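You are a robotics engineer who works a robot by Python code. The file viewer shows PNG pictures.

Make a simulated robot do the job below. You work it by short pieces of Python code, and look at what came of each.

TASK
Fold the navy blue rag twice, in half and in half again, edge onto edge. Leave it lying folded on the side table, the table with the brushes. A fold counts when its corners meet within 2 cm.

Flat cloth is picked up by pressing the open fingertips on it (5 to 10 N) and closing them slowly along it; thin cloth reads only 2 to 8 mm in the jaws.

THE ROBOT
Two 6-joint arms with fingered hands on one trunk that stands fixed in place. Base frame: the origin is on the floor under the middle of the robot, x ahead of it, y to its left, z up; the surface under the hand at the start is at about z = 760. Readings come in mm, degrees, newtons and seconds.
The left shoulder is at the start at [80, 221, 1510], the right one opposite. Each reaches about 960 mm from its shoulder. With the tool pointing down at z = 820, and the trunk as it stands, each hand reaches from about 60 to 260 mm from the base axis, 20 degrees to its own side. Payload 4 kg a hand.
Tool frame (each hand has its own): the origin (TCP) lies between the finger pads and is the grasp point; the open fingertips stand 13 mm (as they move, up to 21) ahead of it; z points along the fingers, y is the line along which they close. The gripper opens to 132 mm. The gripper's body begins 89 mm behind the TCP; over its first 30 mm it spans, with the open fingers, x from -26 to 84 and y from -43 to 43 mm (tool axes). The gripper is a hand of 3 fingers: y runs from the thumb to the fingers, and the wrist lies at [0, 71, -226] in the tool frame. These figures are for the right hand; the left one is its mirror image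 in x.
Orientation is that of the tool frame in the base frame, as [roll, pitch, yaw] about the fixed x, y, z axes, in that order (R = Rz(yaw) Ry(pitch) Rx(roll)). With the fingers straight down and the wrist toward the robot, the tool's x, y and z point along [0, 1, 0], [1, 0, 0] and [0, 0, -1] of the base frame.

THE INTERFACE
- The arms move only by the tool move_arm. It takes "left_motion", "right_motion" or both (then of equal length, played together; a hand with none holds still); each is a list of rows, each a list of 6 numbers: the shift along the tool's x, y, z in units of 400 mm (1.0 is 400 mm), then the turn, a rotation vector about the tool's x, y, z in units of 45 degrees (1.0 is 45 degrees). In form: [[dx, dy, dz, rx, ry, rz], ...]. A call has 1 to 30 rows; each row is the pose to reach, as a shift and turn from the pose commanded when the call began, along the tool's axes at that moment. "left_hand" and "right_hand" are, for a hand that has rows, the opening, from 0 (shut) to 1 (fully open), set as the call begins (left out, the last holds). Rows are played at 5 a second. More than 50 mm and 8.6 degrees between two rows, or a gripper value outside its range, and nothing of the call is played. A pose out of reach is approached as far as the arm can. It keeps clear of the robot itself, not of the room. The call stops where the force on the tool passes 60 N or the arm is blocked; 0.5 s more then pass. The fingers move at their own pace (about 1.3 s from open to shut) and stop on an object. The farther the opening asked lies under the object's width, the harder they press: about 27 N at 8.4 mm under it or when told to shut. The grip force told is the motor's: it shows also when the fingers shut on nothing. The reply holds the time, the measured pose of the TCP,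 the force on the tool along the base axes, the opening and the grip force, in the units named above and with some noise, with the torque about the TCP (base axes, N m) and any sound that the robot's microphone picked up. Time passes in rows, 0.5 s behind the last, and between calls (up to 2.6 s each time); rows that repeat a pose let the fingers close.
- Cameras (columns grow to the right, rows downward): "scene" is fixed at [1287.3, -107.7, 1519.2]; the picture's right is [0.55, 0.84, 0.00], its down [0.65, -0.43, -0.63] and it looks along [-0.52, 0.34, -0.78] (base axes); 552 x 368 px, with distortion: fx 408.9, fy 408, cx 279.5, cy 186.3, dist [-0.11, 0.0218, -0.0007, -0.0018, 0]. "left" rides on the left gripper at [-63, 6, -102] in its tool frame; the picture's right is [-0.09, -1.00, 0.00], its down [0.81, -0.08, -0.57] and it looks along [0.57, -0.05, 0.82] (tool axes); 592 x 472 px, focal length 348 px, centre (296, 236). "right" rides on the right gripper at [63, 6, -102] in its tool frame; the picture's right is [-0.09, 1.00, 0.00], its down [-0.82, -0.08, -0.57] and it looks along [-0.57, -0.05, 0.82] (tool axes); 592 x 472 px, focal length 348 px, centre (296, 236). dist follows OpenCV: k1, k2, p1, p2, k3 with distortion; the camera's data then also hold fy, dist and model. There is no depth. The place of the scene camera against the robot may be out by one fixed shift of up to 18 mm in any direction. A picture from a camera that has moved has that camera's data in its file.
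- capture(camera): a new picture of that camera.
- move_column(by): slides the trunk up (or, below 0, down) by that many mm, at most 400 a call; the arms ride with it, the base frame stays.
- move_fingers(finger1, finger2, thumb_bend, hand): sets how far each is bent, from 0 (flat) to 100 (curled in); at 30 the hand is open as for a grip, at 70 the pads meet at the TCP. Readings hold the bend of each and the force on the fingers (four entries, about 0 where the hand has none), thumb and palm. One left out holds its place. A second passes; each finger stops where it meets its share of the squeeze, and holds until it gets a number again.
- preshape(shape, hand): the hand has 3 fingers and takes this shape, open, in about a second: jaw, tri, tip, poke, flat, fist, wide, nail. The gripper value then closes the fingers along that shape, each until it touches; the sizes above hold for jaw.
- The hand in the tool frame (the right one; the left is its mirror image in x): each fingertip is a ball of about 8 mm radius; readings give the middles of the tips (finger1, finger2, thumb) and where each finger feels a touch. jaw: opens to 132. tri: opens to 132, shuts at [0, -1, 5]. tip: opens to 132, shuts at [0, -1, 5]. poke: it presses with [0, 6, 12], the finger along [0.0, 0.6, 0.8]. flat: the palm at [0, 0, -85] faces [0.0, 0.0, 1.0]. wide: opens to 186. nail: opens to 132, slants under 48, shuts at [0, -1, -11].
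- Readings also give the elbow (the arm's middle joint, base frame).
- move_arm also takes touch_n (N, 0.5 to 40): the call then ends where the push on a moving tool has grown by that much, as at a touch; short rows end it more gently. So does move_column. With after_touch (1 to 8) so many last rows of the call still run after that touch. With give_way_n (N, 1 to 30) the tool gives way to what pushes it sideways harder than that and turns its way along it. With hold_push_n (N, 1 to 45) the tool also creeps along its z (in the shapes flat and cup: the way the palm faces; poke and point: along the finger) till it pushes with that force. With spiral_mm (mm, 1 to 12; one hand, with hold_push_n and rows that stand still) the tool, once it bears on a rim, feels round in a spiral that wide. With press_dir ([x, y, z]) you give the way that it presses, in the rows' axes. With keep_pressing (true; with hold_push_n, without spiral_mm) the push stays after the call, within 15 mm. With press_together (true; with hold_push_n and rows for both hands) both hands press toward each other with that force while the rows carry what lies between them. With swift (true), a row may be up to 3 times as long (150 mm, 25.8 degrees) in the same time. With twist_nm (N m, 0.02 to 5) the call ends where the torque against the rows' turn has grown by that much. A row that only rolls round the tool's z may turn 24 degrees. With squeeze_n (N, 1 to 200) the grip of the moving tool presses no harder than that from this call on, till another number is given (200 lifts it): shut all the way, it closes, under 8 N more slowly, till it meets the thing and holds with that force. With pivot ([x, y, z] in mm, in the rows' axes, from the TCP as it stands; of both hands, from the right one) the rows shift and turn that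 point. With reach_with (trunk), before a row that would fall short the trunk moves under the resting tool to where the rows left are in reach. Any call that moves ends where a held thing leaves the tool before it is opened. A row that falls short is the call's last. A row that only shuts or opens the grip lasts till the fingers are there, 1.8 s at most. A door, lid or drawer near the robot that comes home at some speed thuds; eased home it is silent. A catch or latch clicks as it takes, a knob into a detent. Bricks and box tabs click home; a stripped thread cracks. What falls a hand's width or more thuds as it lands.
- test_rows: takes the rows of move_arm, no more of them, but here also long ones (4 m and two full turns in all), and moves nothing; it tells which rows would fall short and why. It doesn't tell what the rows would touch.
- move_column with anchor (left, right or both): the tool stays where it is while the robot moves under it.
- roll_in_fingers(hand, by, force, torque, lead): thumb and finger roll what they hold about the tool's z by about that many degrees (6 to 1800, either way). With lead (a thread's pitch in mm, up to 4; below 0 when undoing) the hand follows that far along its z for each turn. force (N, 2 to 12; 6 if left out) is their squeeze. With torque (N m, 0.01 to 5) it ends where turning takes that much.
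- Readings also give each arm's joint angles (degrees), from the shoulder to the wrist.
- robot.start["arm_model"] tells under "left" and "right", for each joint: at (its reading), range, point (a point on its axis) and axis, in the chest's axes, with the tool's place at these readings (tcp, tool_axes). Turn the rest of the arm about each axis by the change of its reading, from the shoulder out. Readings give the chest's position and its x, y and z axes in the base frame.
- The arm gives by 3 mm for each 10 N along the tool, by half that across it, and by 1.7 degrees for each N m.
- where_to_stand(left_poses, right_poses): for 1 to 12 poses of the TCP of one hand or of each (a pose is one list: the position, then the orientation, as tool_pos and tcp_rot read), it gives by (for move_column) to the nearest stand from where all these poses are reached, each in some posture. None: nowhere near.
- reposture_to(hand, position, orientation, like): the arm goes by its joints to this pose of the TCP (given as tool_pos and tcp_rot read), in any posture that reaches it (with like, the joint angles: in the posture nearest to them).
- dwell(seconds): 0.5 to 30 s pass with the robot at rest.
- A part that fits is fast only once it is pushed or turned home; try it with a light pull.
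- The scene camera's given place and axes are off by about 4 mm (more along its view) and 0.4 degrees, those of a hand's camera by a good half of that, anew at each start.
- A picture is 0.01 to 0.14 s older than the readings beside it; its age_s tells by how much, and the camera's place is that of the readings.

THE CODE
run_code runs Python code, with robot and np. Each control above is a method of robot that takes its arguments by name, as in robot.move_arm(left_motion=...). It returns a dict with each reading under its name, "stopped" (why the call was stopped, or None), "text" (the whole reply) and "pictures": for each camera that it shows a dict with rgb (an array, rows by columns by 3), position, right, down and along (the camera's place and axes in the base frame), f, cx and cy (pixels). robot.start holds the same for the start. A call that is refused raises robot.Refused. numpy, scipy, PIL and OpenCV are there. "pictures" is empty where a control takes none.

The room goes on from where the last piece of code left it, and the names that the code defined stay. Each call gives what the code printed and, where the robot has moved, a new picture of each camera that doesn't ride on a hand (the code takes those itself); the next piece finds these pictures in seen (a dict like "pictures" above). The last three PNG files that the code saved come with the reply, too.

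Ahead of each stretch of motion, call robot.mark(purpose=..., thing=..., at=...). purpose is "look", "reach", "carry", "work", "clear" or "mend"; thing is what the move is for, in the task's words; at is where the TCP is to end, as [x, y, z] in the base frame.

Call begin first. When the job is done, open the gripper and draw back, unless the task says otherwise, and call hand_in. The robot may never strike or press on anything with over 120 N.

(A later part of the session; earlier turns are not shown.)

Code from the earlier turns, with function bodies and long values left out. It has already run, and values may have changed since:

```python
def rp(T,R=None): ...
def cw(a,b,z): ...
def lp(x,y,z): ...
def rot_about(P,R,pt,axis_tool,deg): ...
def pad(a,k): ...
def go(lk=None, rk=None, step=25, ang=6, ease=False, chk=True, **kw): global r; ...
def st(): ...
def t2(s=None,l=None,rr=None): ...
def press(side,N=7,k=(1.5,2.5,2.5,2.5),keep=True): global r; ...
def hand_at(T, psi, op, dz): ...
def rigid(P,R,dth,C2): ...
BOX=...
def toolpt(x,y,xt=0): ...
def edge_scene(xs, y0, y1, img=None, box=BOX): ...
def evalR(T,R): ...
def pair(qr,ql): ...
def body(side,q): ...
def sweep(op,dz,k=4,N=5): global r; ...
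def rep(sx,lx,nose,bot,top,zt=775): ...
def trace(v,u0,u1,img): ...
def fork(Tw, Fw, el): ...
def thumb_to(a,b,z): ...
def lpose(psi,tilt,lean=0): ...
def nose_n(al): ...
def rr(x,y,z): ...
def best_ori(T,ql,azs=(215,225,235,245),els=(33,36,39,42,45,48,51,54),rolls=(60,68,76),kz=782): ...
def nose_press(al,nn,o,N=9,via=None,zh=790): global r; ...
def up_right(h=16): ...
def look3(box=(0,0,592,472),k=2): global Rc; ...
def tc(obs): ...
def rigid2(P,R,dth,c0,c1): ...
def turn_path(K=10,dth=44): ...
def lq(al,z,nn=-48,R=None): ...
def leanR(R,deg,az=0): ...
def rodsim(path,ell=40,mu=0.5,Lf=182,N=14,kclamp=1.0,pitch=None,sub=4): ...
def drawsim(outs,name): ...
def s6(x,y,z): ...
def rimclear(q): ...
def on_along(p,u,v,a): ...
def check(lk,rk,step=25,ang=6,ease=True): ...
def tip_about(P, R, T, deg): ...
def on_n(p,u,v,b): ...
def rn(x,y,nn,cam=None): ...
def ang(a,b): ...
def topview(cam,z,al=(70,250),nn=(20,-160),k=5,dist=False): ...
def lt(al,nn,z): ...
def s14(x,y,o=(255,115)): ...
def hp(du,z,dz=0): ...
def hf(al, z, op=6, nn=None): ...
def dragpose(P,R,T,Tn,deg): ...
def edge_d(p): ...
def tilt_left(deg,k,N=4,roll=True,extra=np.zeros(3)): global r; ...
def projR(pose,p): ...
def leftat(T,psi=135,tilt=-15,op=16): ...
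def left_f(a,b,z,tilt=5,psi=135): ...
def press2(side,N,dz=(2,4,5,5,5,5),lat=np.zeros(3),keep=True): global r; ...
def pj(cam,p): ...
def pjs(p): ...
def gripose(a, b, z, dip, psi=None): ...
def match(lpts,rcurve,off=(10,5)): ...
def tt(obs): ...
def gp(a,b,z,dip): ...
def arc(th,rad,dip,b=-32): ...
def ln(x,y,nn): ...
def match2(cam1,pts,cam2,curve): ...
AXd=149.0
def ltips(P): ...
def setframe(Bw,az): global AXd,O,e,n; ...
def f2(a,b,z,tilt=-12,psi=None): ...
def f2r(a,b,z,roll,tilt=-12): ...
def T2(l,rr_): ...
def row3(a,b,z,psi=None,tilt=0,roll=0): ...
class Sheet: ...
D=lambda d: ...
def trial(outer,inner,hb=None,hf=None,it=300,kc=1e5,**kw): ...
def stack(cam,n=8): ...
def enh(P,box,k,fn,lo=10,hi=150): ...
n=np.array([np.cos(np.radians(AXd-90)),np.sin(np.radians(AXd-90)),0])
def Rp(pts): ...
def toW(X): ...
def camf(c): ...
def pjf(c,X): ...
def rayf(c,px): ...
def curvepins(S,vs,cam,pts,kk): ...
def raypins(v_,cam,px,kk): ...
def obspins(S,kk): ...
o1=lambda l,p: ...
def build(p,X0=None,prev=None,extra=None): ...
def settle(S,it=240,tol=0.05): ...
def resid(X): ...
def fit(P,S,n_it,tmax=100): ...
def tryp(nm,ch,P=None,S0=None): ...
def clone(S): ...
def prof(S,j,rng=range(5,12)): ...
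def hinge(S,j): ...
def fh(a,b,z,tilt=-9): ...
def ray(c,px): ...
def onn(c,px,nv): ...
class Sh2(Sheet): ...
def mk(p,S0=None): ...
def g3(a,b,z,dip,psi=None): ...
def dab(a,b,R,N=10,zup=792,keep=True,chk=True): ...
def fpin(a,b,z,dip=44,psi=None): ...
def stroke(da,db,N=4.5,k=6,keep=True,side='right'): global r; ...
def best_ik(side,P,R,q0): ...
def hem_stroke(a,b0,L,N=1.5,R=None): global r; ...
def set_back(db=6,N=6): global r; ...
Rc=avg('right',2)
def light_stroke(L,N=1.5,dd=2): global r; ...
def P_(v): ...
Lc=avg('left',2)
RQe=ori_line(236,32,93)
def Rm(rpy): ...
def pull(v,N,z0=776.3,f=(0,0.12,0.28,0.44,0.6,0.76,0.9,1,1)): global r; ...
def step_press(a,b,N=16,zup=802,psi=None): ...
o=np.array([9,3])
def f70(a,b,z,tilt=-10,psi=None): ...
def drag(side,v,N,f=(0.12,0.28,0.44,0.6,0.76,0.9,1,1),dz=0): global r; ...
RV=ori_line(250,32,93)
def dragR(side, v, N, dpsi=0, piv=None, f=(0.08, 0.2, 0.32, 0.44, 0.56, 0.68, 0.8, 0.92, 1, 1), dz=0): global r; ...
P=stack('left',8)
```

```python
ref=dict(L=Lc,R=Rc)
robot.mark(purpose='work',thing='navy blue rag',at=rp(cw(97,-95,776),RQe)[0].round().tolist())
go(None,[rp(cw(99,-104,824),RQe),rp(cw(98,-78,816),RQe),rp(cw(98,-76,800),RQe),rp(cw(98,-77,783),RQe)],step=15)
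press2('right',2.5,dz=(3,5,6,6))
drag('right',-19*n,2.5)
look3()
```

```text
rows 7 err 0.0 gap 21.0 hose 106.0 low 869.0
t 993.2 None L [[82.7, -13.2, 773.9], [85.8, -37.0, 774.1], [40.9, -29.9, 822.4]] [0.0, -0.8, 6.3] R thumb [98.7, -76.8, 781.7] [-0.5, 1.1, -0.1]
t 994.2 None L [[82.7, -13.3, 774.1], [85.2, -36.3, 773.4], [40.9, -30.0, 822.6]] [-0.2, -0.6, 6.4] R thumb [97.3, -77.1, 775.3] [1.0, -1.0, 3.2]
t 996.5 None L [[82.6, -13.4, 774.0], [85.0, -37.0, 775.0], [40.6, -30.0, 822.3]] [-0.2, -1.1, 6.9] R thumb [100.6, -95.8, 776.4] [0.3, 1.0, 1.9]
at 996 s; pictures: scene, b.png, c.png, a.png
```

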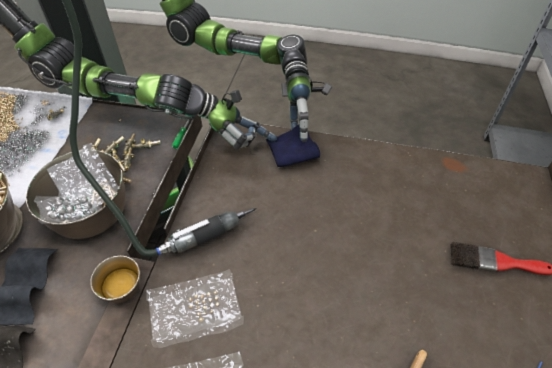

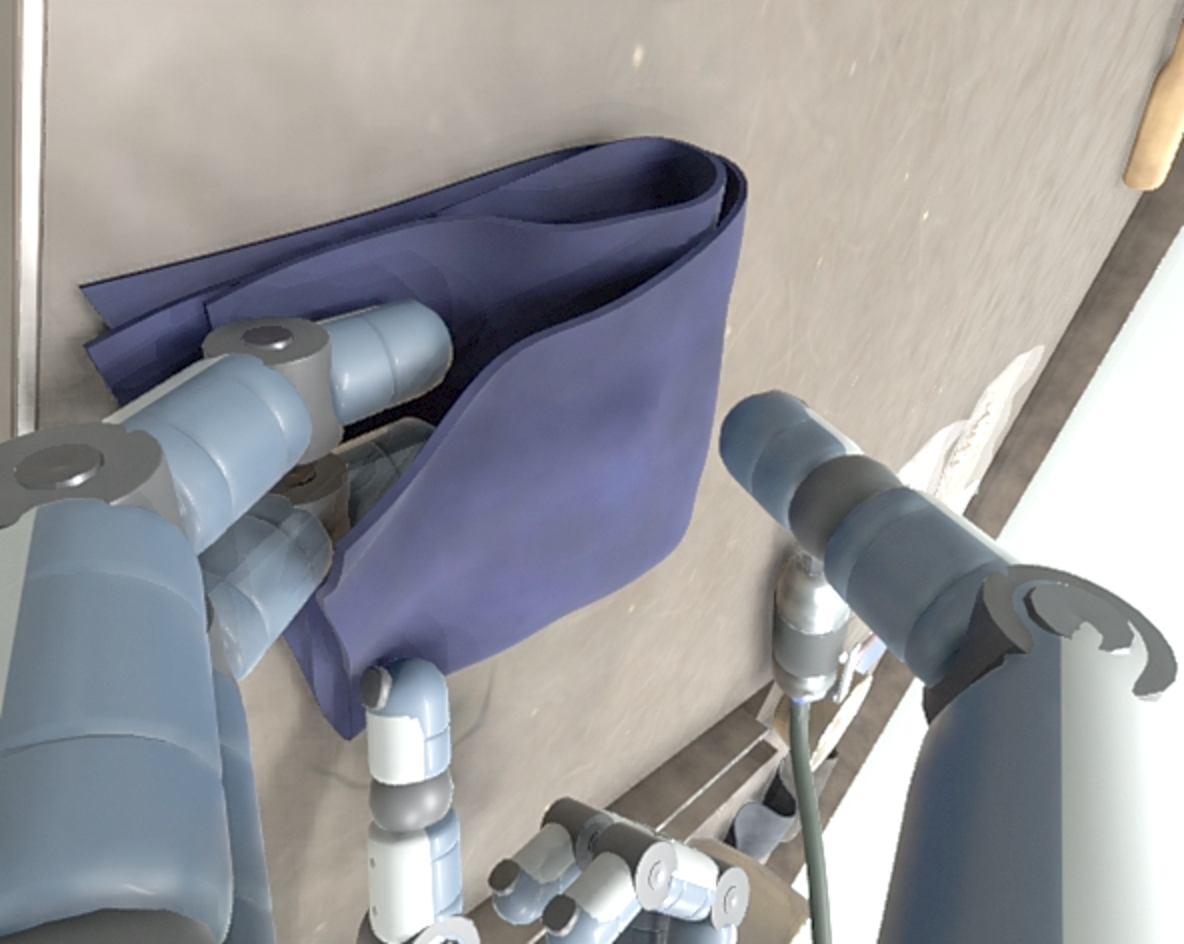

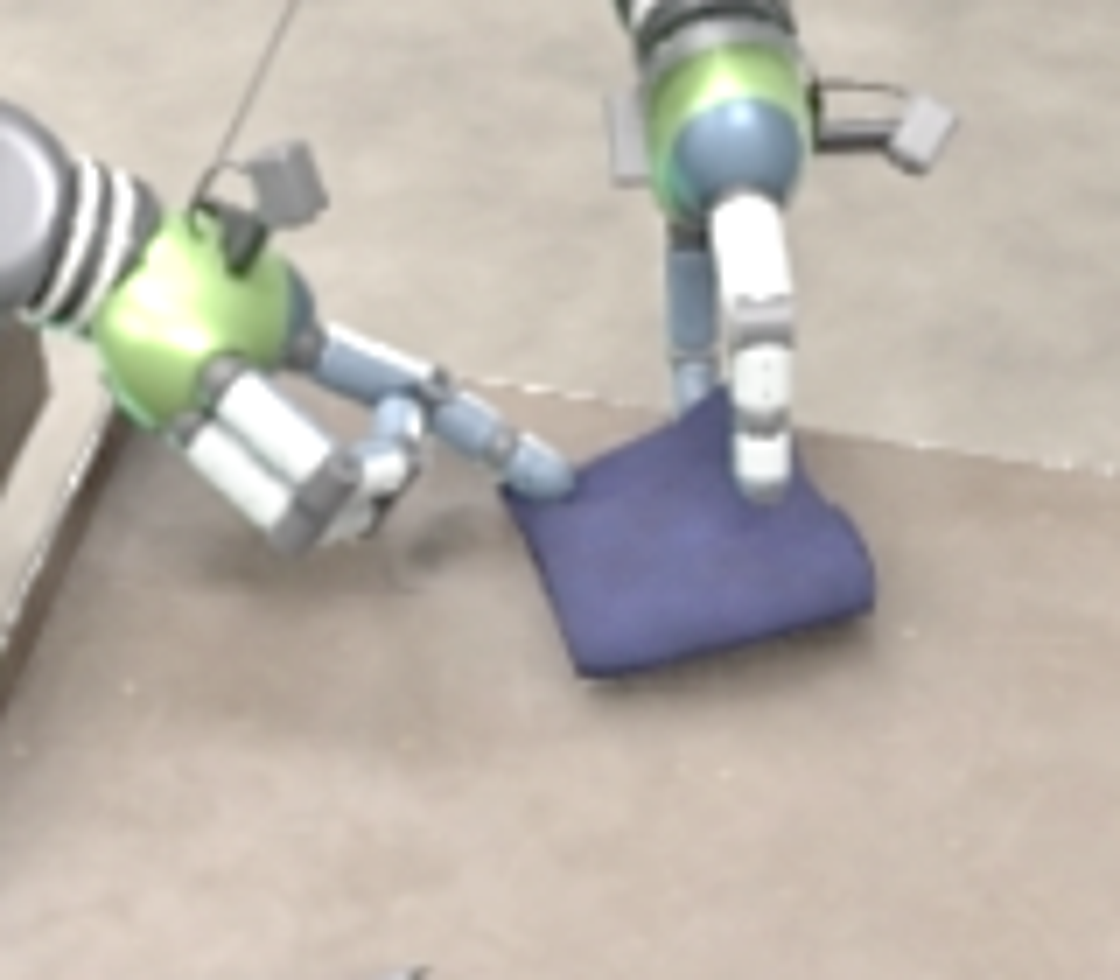

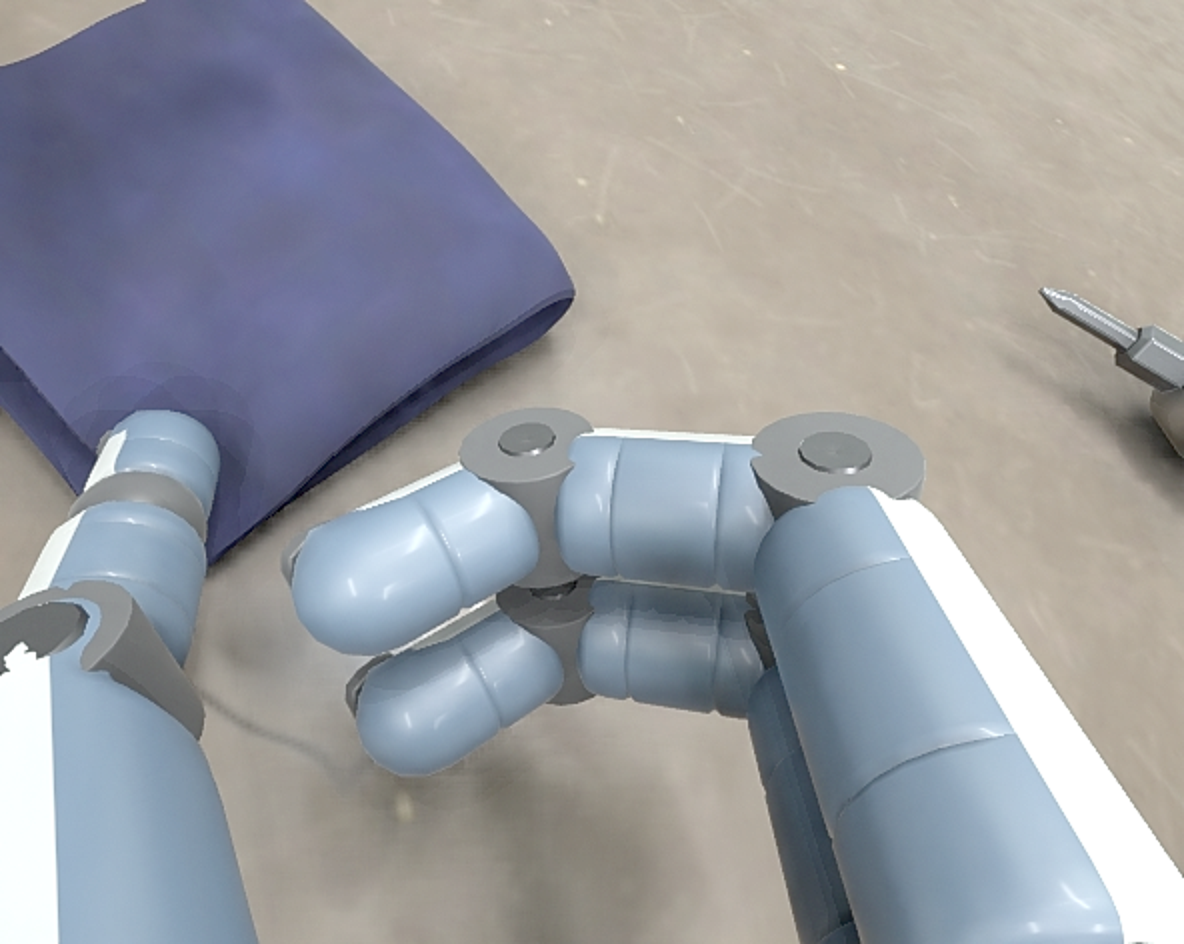

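```python
print('free edge'); match([(690,265),(640,293),(580,316),(520,343),(480,380)],[(0,68),(40,55),(90,28),(145,0)],off=o)
print('end edge'); match([(330,620),(345,650),(350,680)],[(0,345),(50,405),(95,455)],off=o)
print('C',t2(s=(724,388),l=(338,548)),'NR',t2(s=(499,486),l=(349,740)))
S=stack('scene',8); enh(S,(262,115,330,175),14,'c.png',10,140)
P=stack('left',8); enh(P,(130,220,270,400),6,'b.png',20,150)
```

```text
free edge
(690, 265) [ 43.1  -4.7 803. ] 39.1
(640, 293) [ 51.4  -7.9 799.5] 2.3
(580, 316) [ 62.9  -8.6 797. ] 1.8
(520, 343) [ 73.4 -10.1 794.5] 0.2
(480, 380) [ 81.9 -12.6 795. ] 0.7
end edge
(330, 620) [109.4 -58.6 778.5] 6.4
(345, 650) [110.  -63.3 782.5] 2.3
(350, 680) [108.9 -83.3 774. ] 0.2
C ([110.1, -25.0, 797.5], 0.1) NR ([111.4, -111.2, 766.3], 1.5)
at 996 s; pictures: c.png, b.png
```

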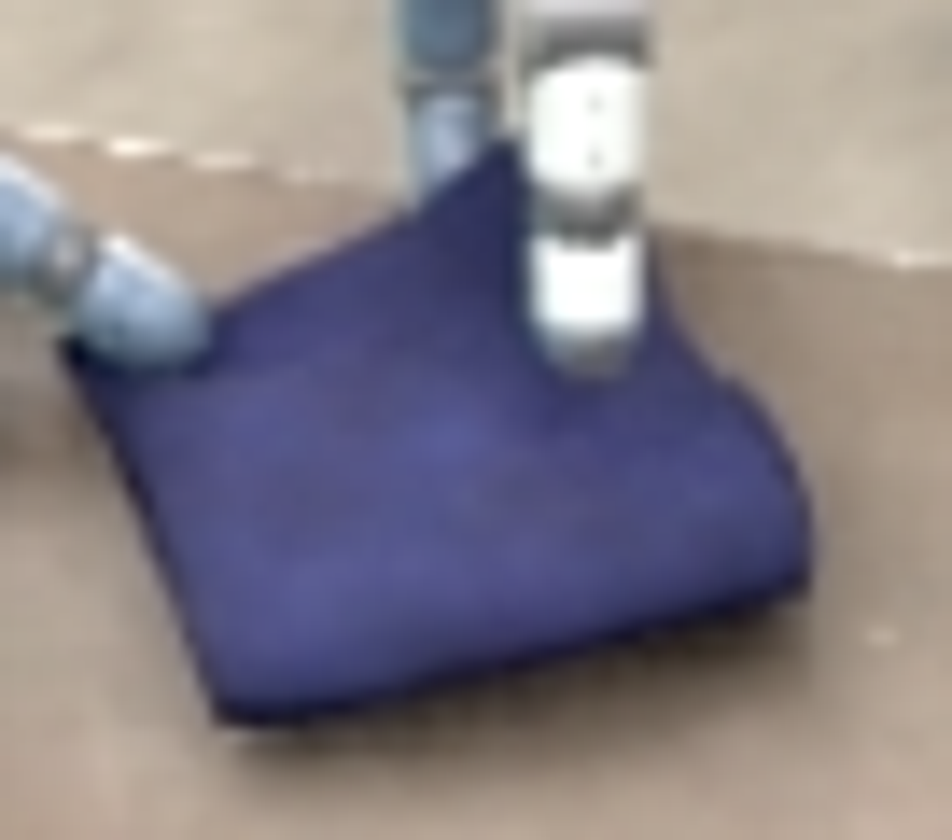

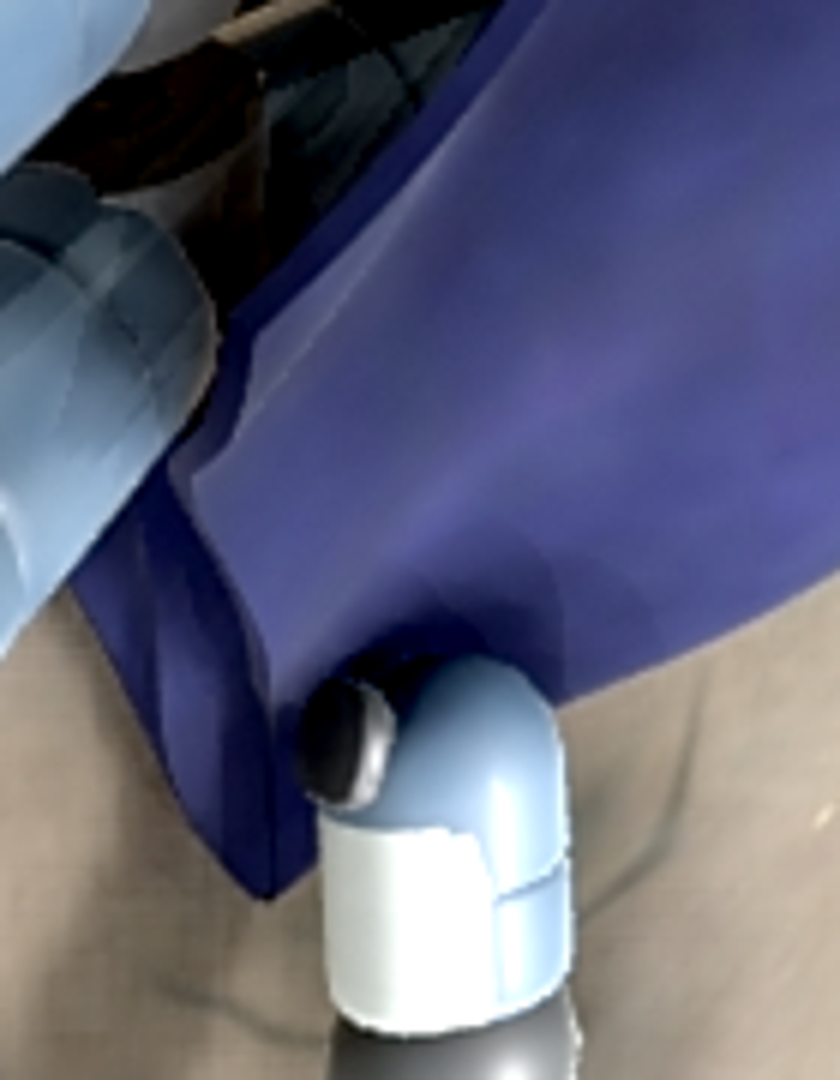

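```python
import time
press2('right',8,dz=(1,2,2,2),lat=-3*n)
t0=time.time()
for i in range(4):
    r=robot.dwell(seconds=30); st()
print(time.time()-t0)
look3()
```

```text
t 997.9 None L [[82.5, -13.5, 774.0], [84.9, -37.2, 775.0], [40.6, -30.0, 822.5]] [-0.5, -1.5, 6.9] R thumb [98.5, -96.4, 774.9] [1.3, 3.0, 7.8]
t 1027.9 None L [[82.7, -13.5, 774.0], [85.1, -37.2, 775.0], [40.8, -30.0, 822.5]] [-0.5, -2.0, 6.2] R thumb [98.5, -96.5, 774.9] [1.5, 2.8, 7.7]
t 1057.9 None L [[82.7, -13.6, 774.0], [85.1, -37.3, 775.0], [40.8, -30.1, 822.5]] [-0.1, -1.9, 5.9] R thumb [98.5, -96.5, 774.9] [1.5, 3.8, 7.1]
t 1087.9 None L [[82.7, -13.6, 774.0], [85.1, -37.3, 775.0], [40.8, -30.1, 822.5]] [0.2, -1.9, 6.5] R thumb [98.5, -96.5, 774.9] [1.1, 3.5, 7.9]
t 1117.9 None L [[82.8, -13.5, 773.9], [85.2, -37.2, 774.9], [40.9, -30.0, 822.4]] [-0.9, -1.8, 6.3] R thumb [98.5, -96.5, 774.9] [1.2, 3.4, 7.7]
293.02163004875183
at 1118 s; pictures: scene, b.png, c.png, a.png
```

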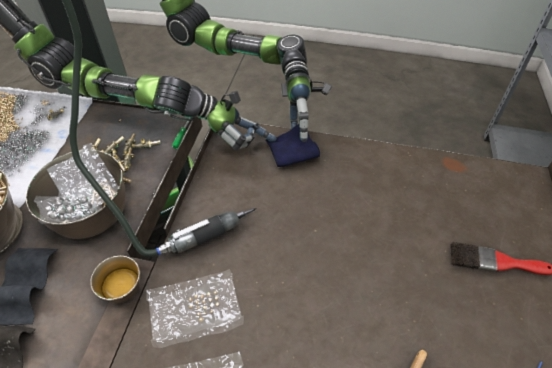

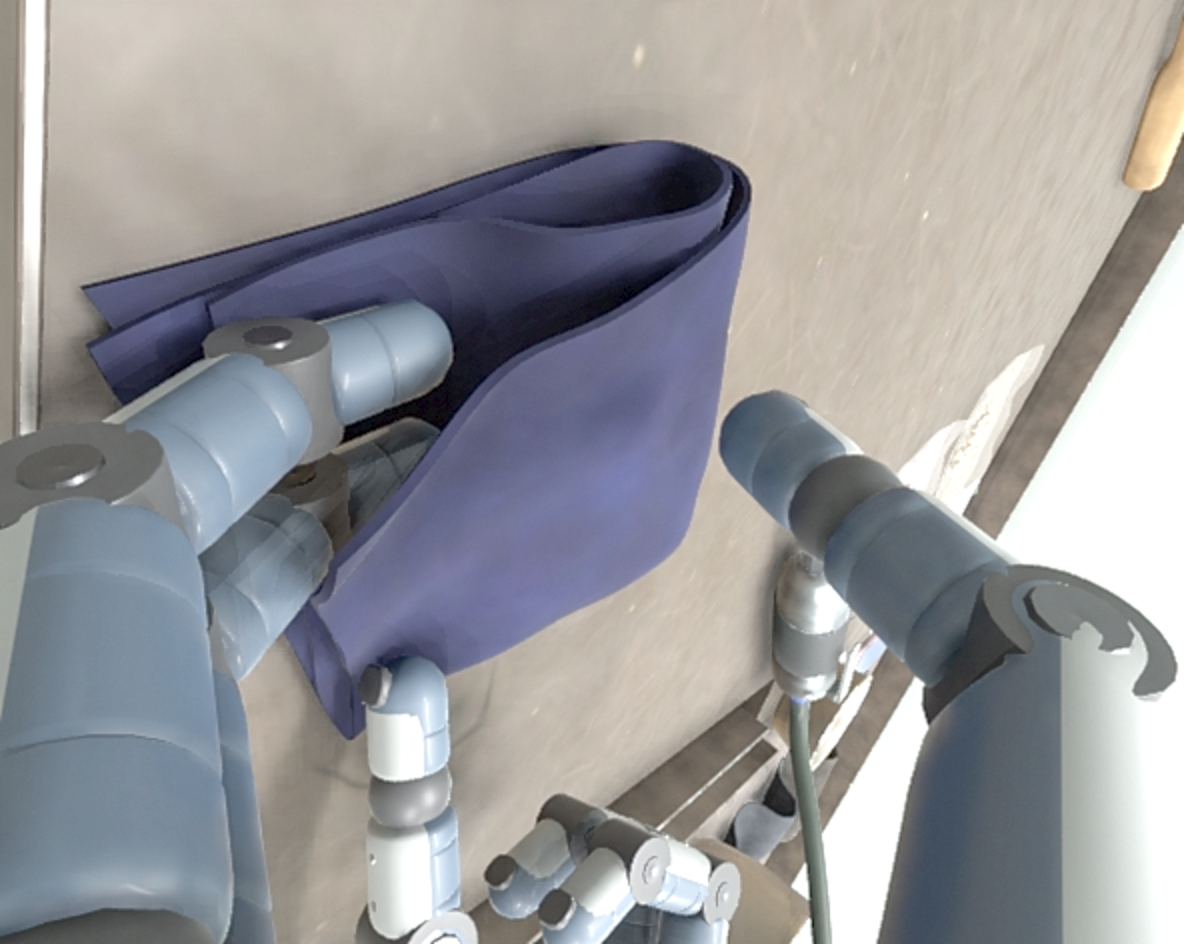

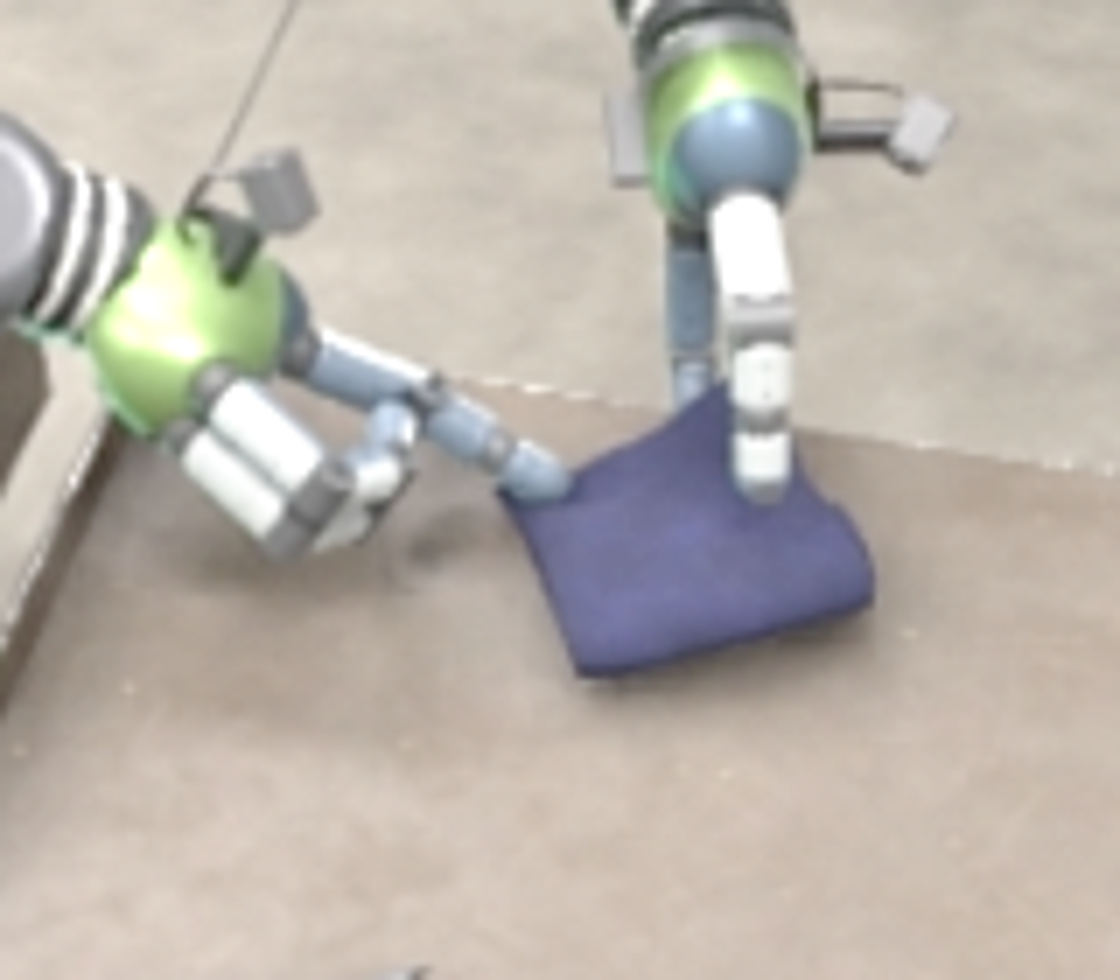

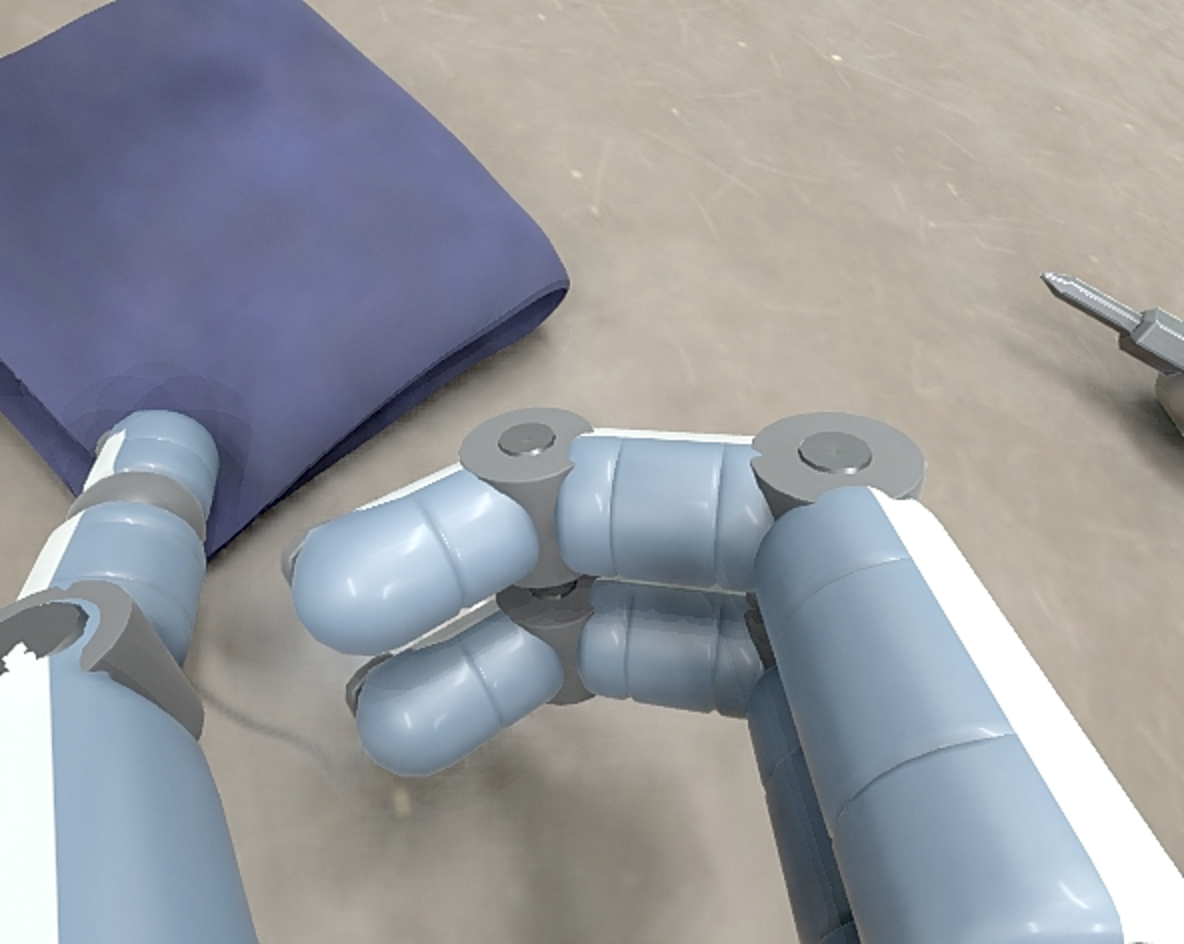

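```python
robot.mark(purpose='clear',thing='navy blue rag',at=rp(cw(100,-130,826),RV)[0].round().tolist())
go(None,[rp(cw(98,-95,792),RQe),rp(cw(98,-92,810),RQe),rp(cw(98,-106,826),RQe),rp(cw(100,-130,830),RV)],step=13)
look3()
```

```text
rows 8 err 0.0 gap 39.0 hose 85.0 low 869.0
t 1120.0 None L [[82.8, -13.1, 774.1], [85.2, -36.8, 775.1], [40.8, -29.7, 822.4]] [0.0, -1.1, 5.5] R thumb [101.1, -131.9, 824.9] [-0.1, -0.7, -0.4]
at 1120 s; pictures: scene, b.png, c.png, a.png
```

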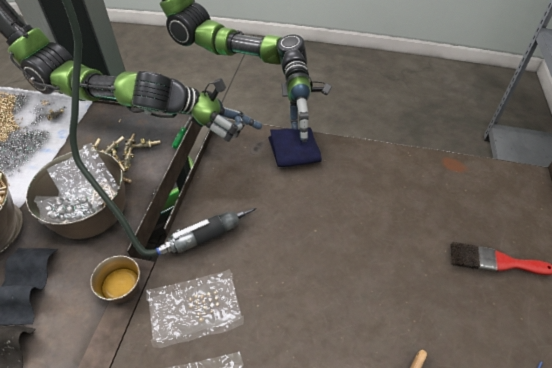

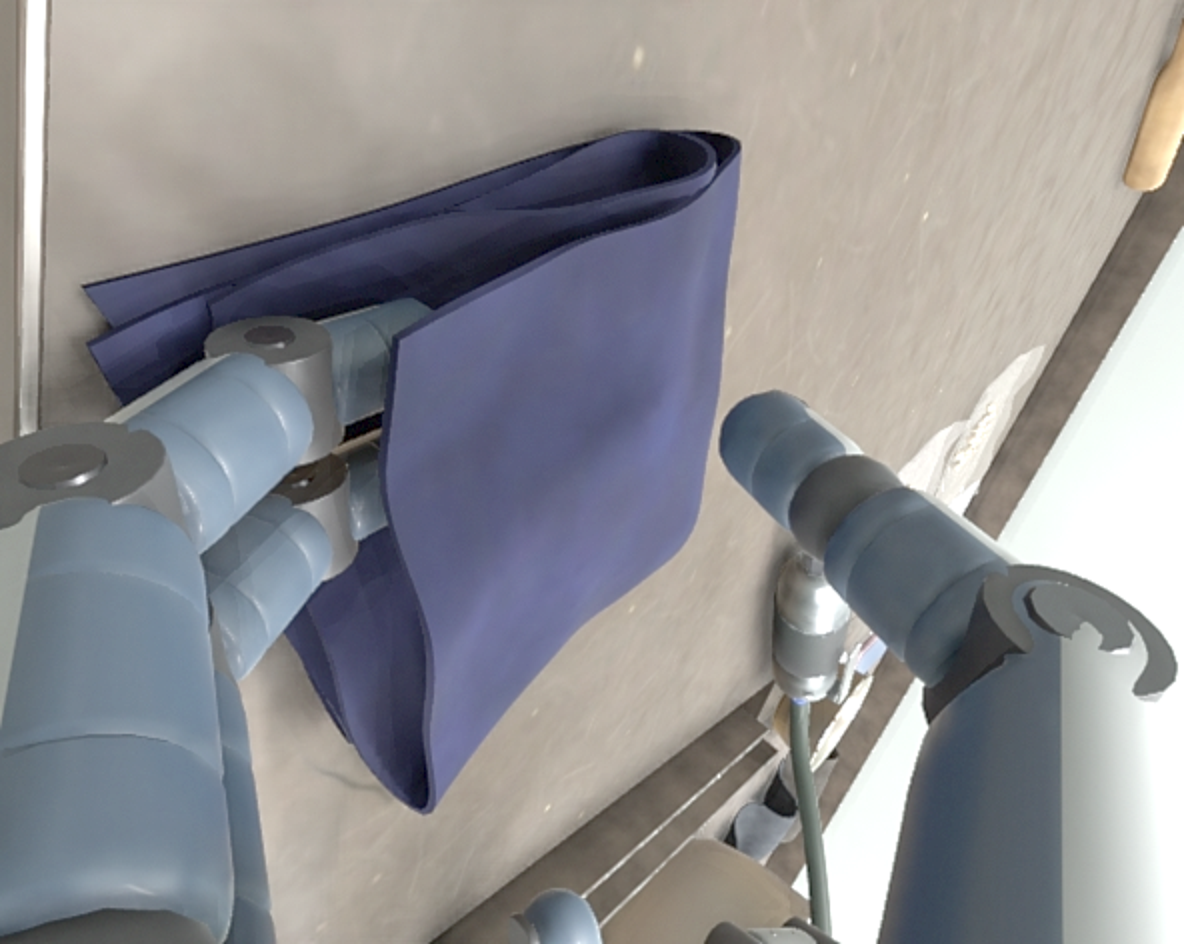

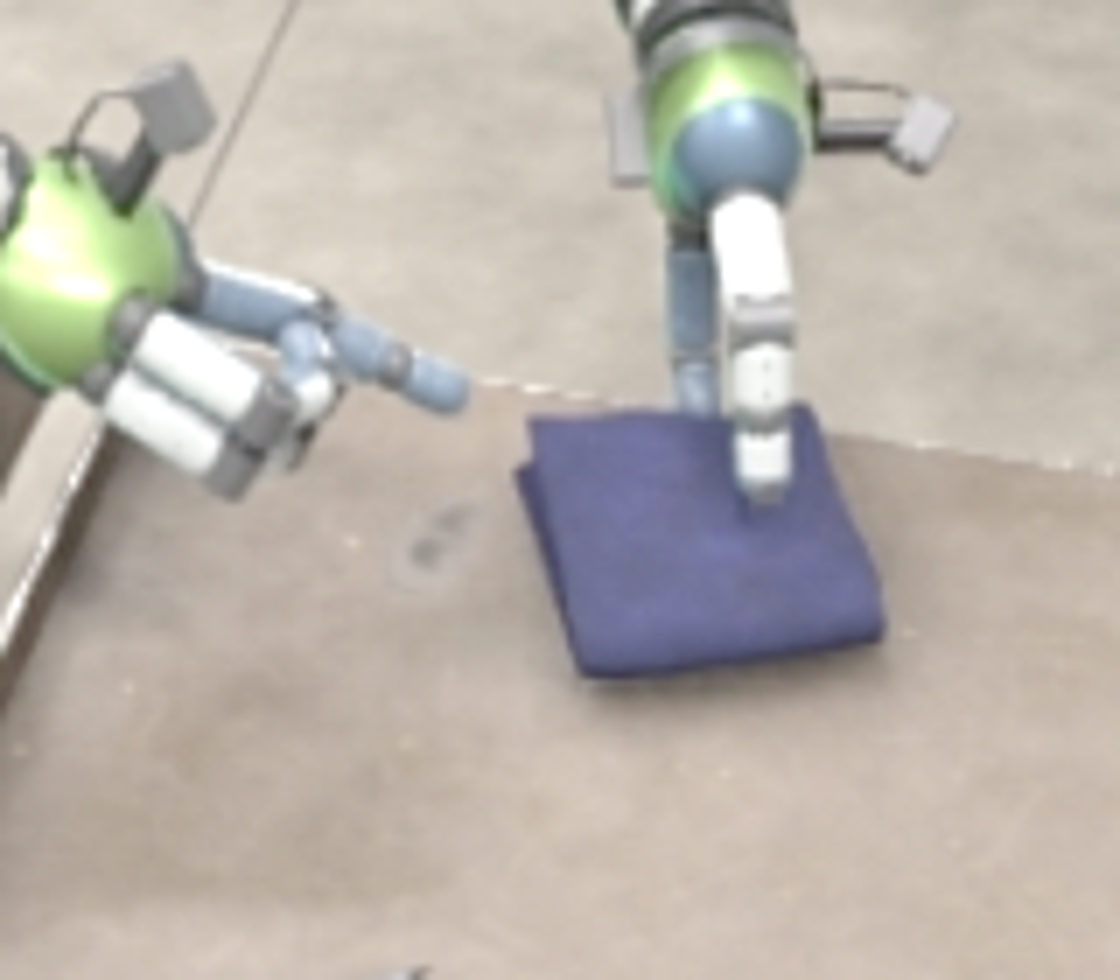

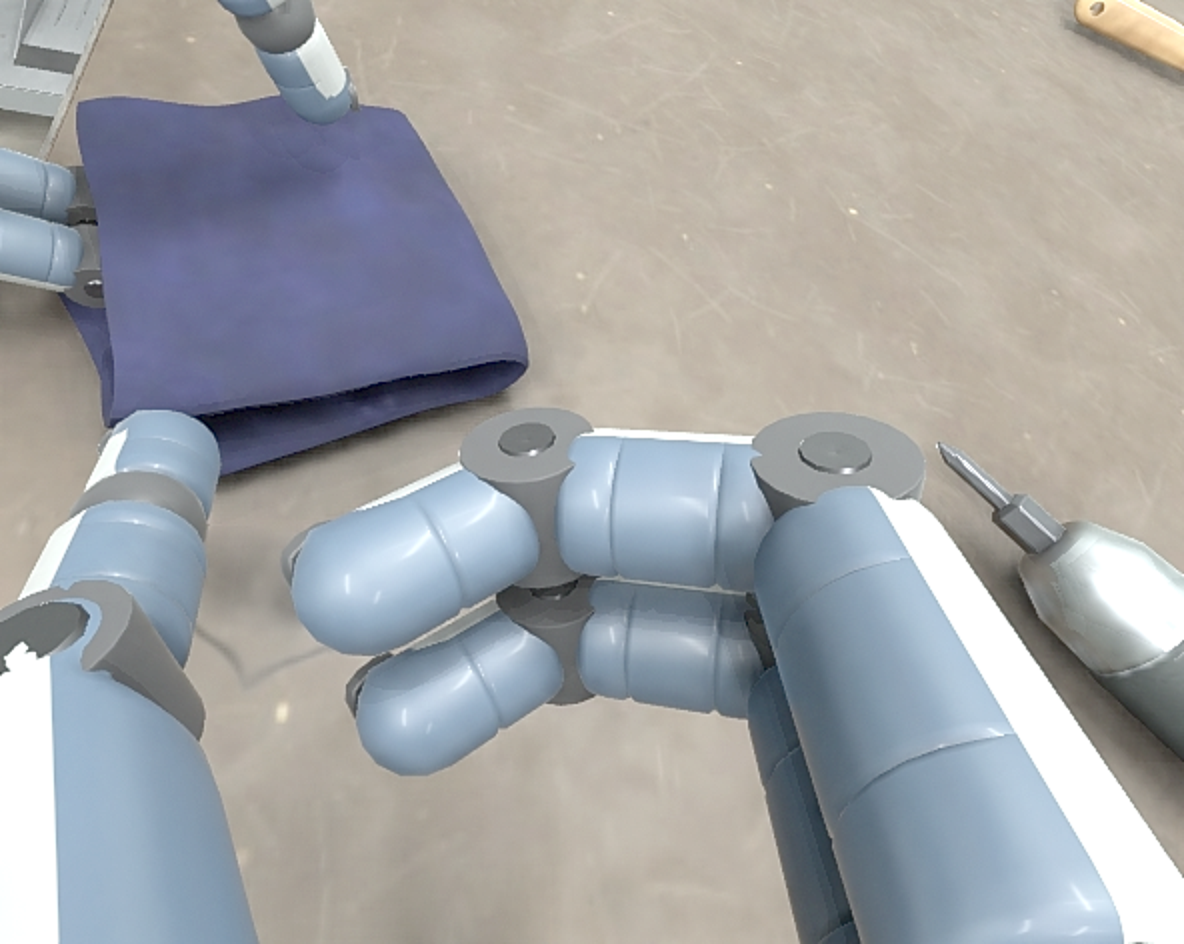

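```python
import inspect
look3(); st(); print(BOX)
```

```text
t 1120.0 None L [[82.8, -13.1, 774.1], [85.2, -36.8, 775.1], [40.8, -29.7, 822.4]] [0.0, -1.1, 5.5] R thumb [101.1, -131.9, 824.9] [-0.1, -0.7, -0.4]
(195, 70, 355, 210)
at 1120 s; pictures: b.png, c.png, a.png
```

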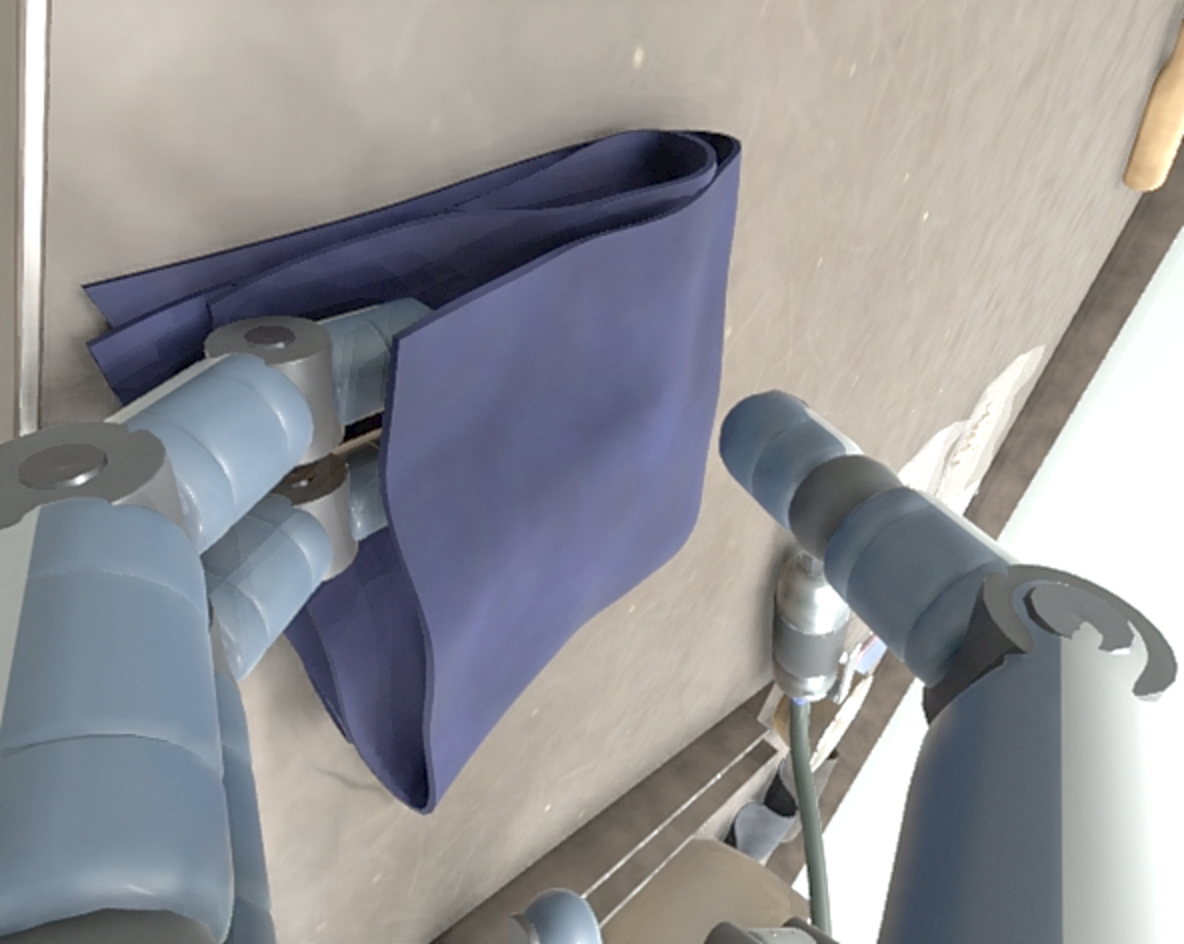

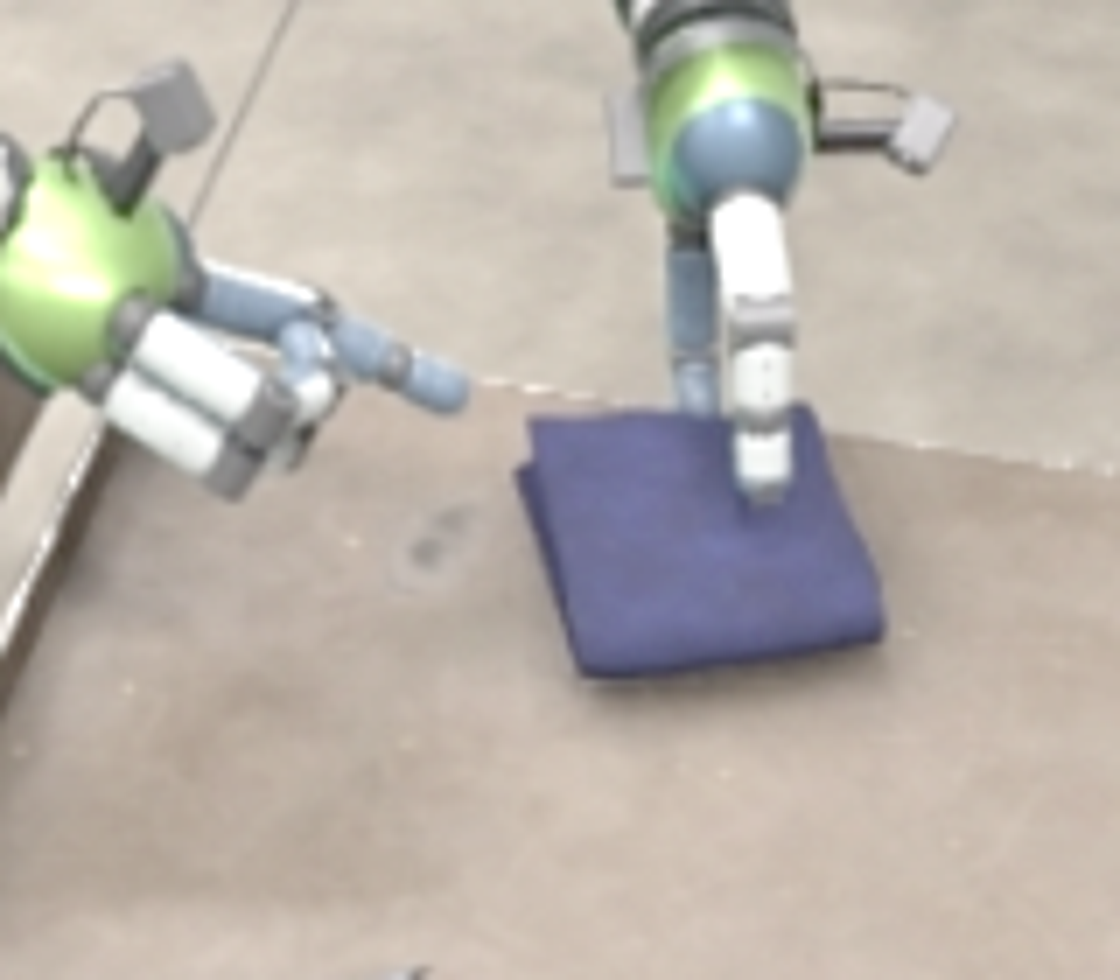

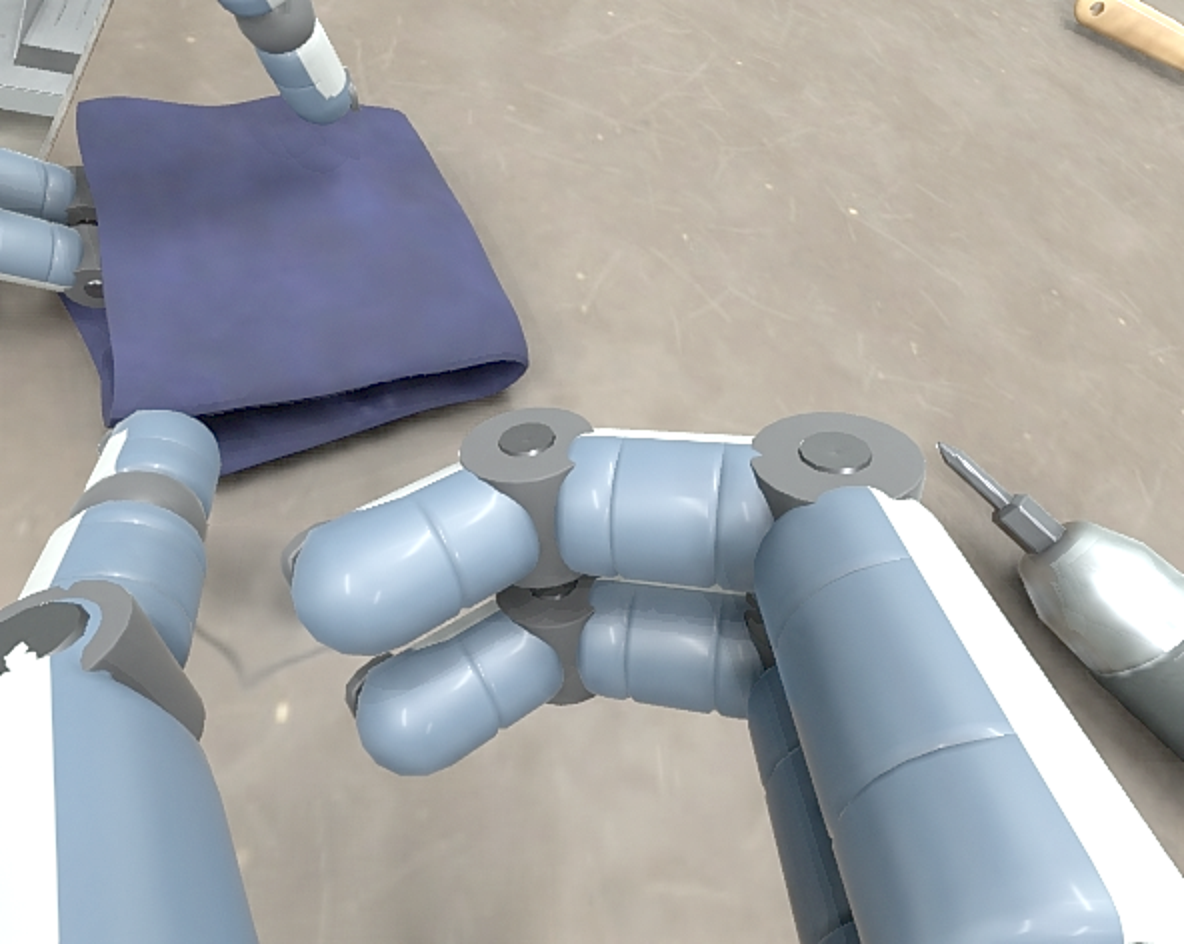

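```python
ps=AXd-8
k1=fpin(86,-25,786,44,ps); k2=fpin(112,-30,795,45,ps); k3=fpin(130,-36,812,46)
robot.mark(purpose='clear',thing='navy blue rag',at=k3[0].round().tolist())
go([k1,k2,k3],None,step=12)
look3()
```

```text
rows 6 err 0.0 gap 71.0 hose 86.0 low 873.0
t 1121.7 None L [[128.7, -25.6, 807.1], [127.9, -49.5, 808.9], [83.1, -36.8, 854.7]] [0.2, 0.1, 0.3] R thumb [101.3, -131.4, 825.2] [0.0, 0.7, -0.4]
at 1122 s; pictures: scene, b.png, c.png, a.png
```

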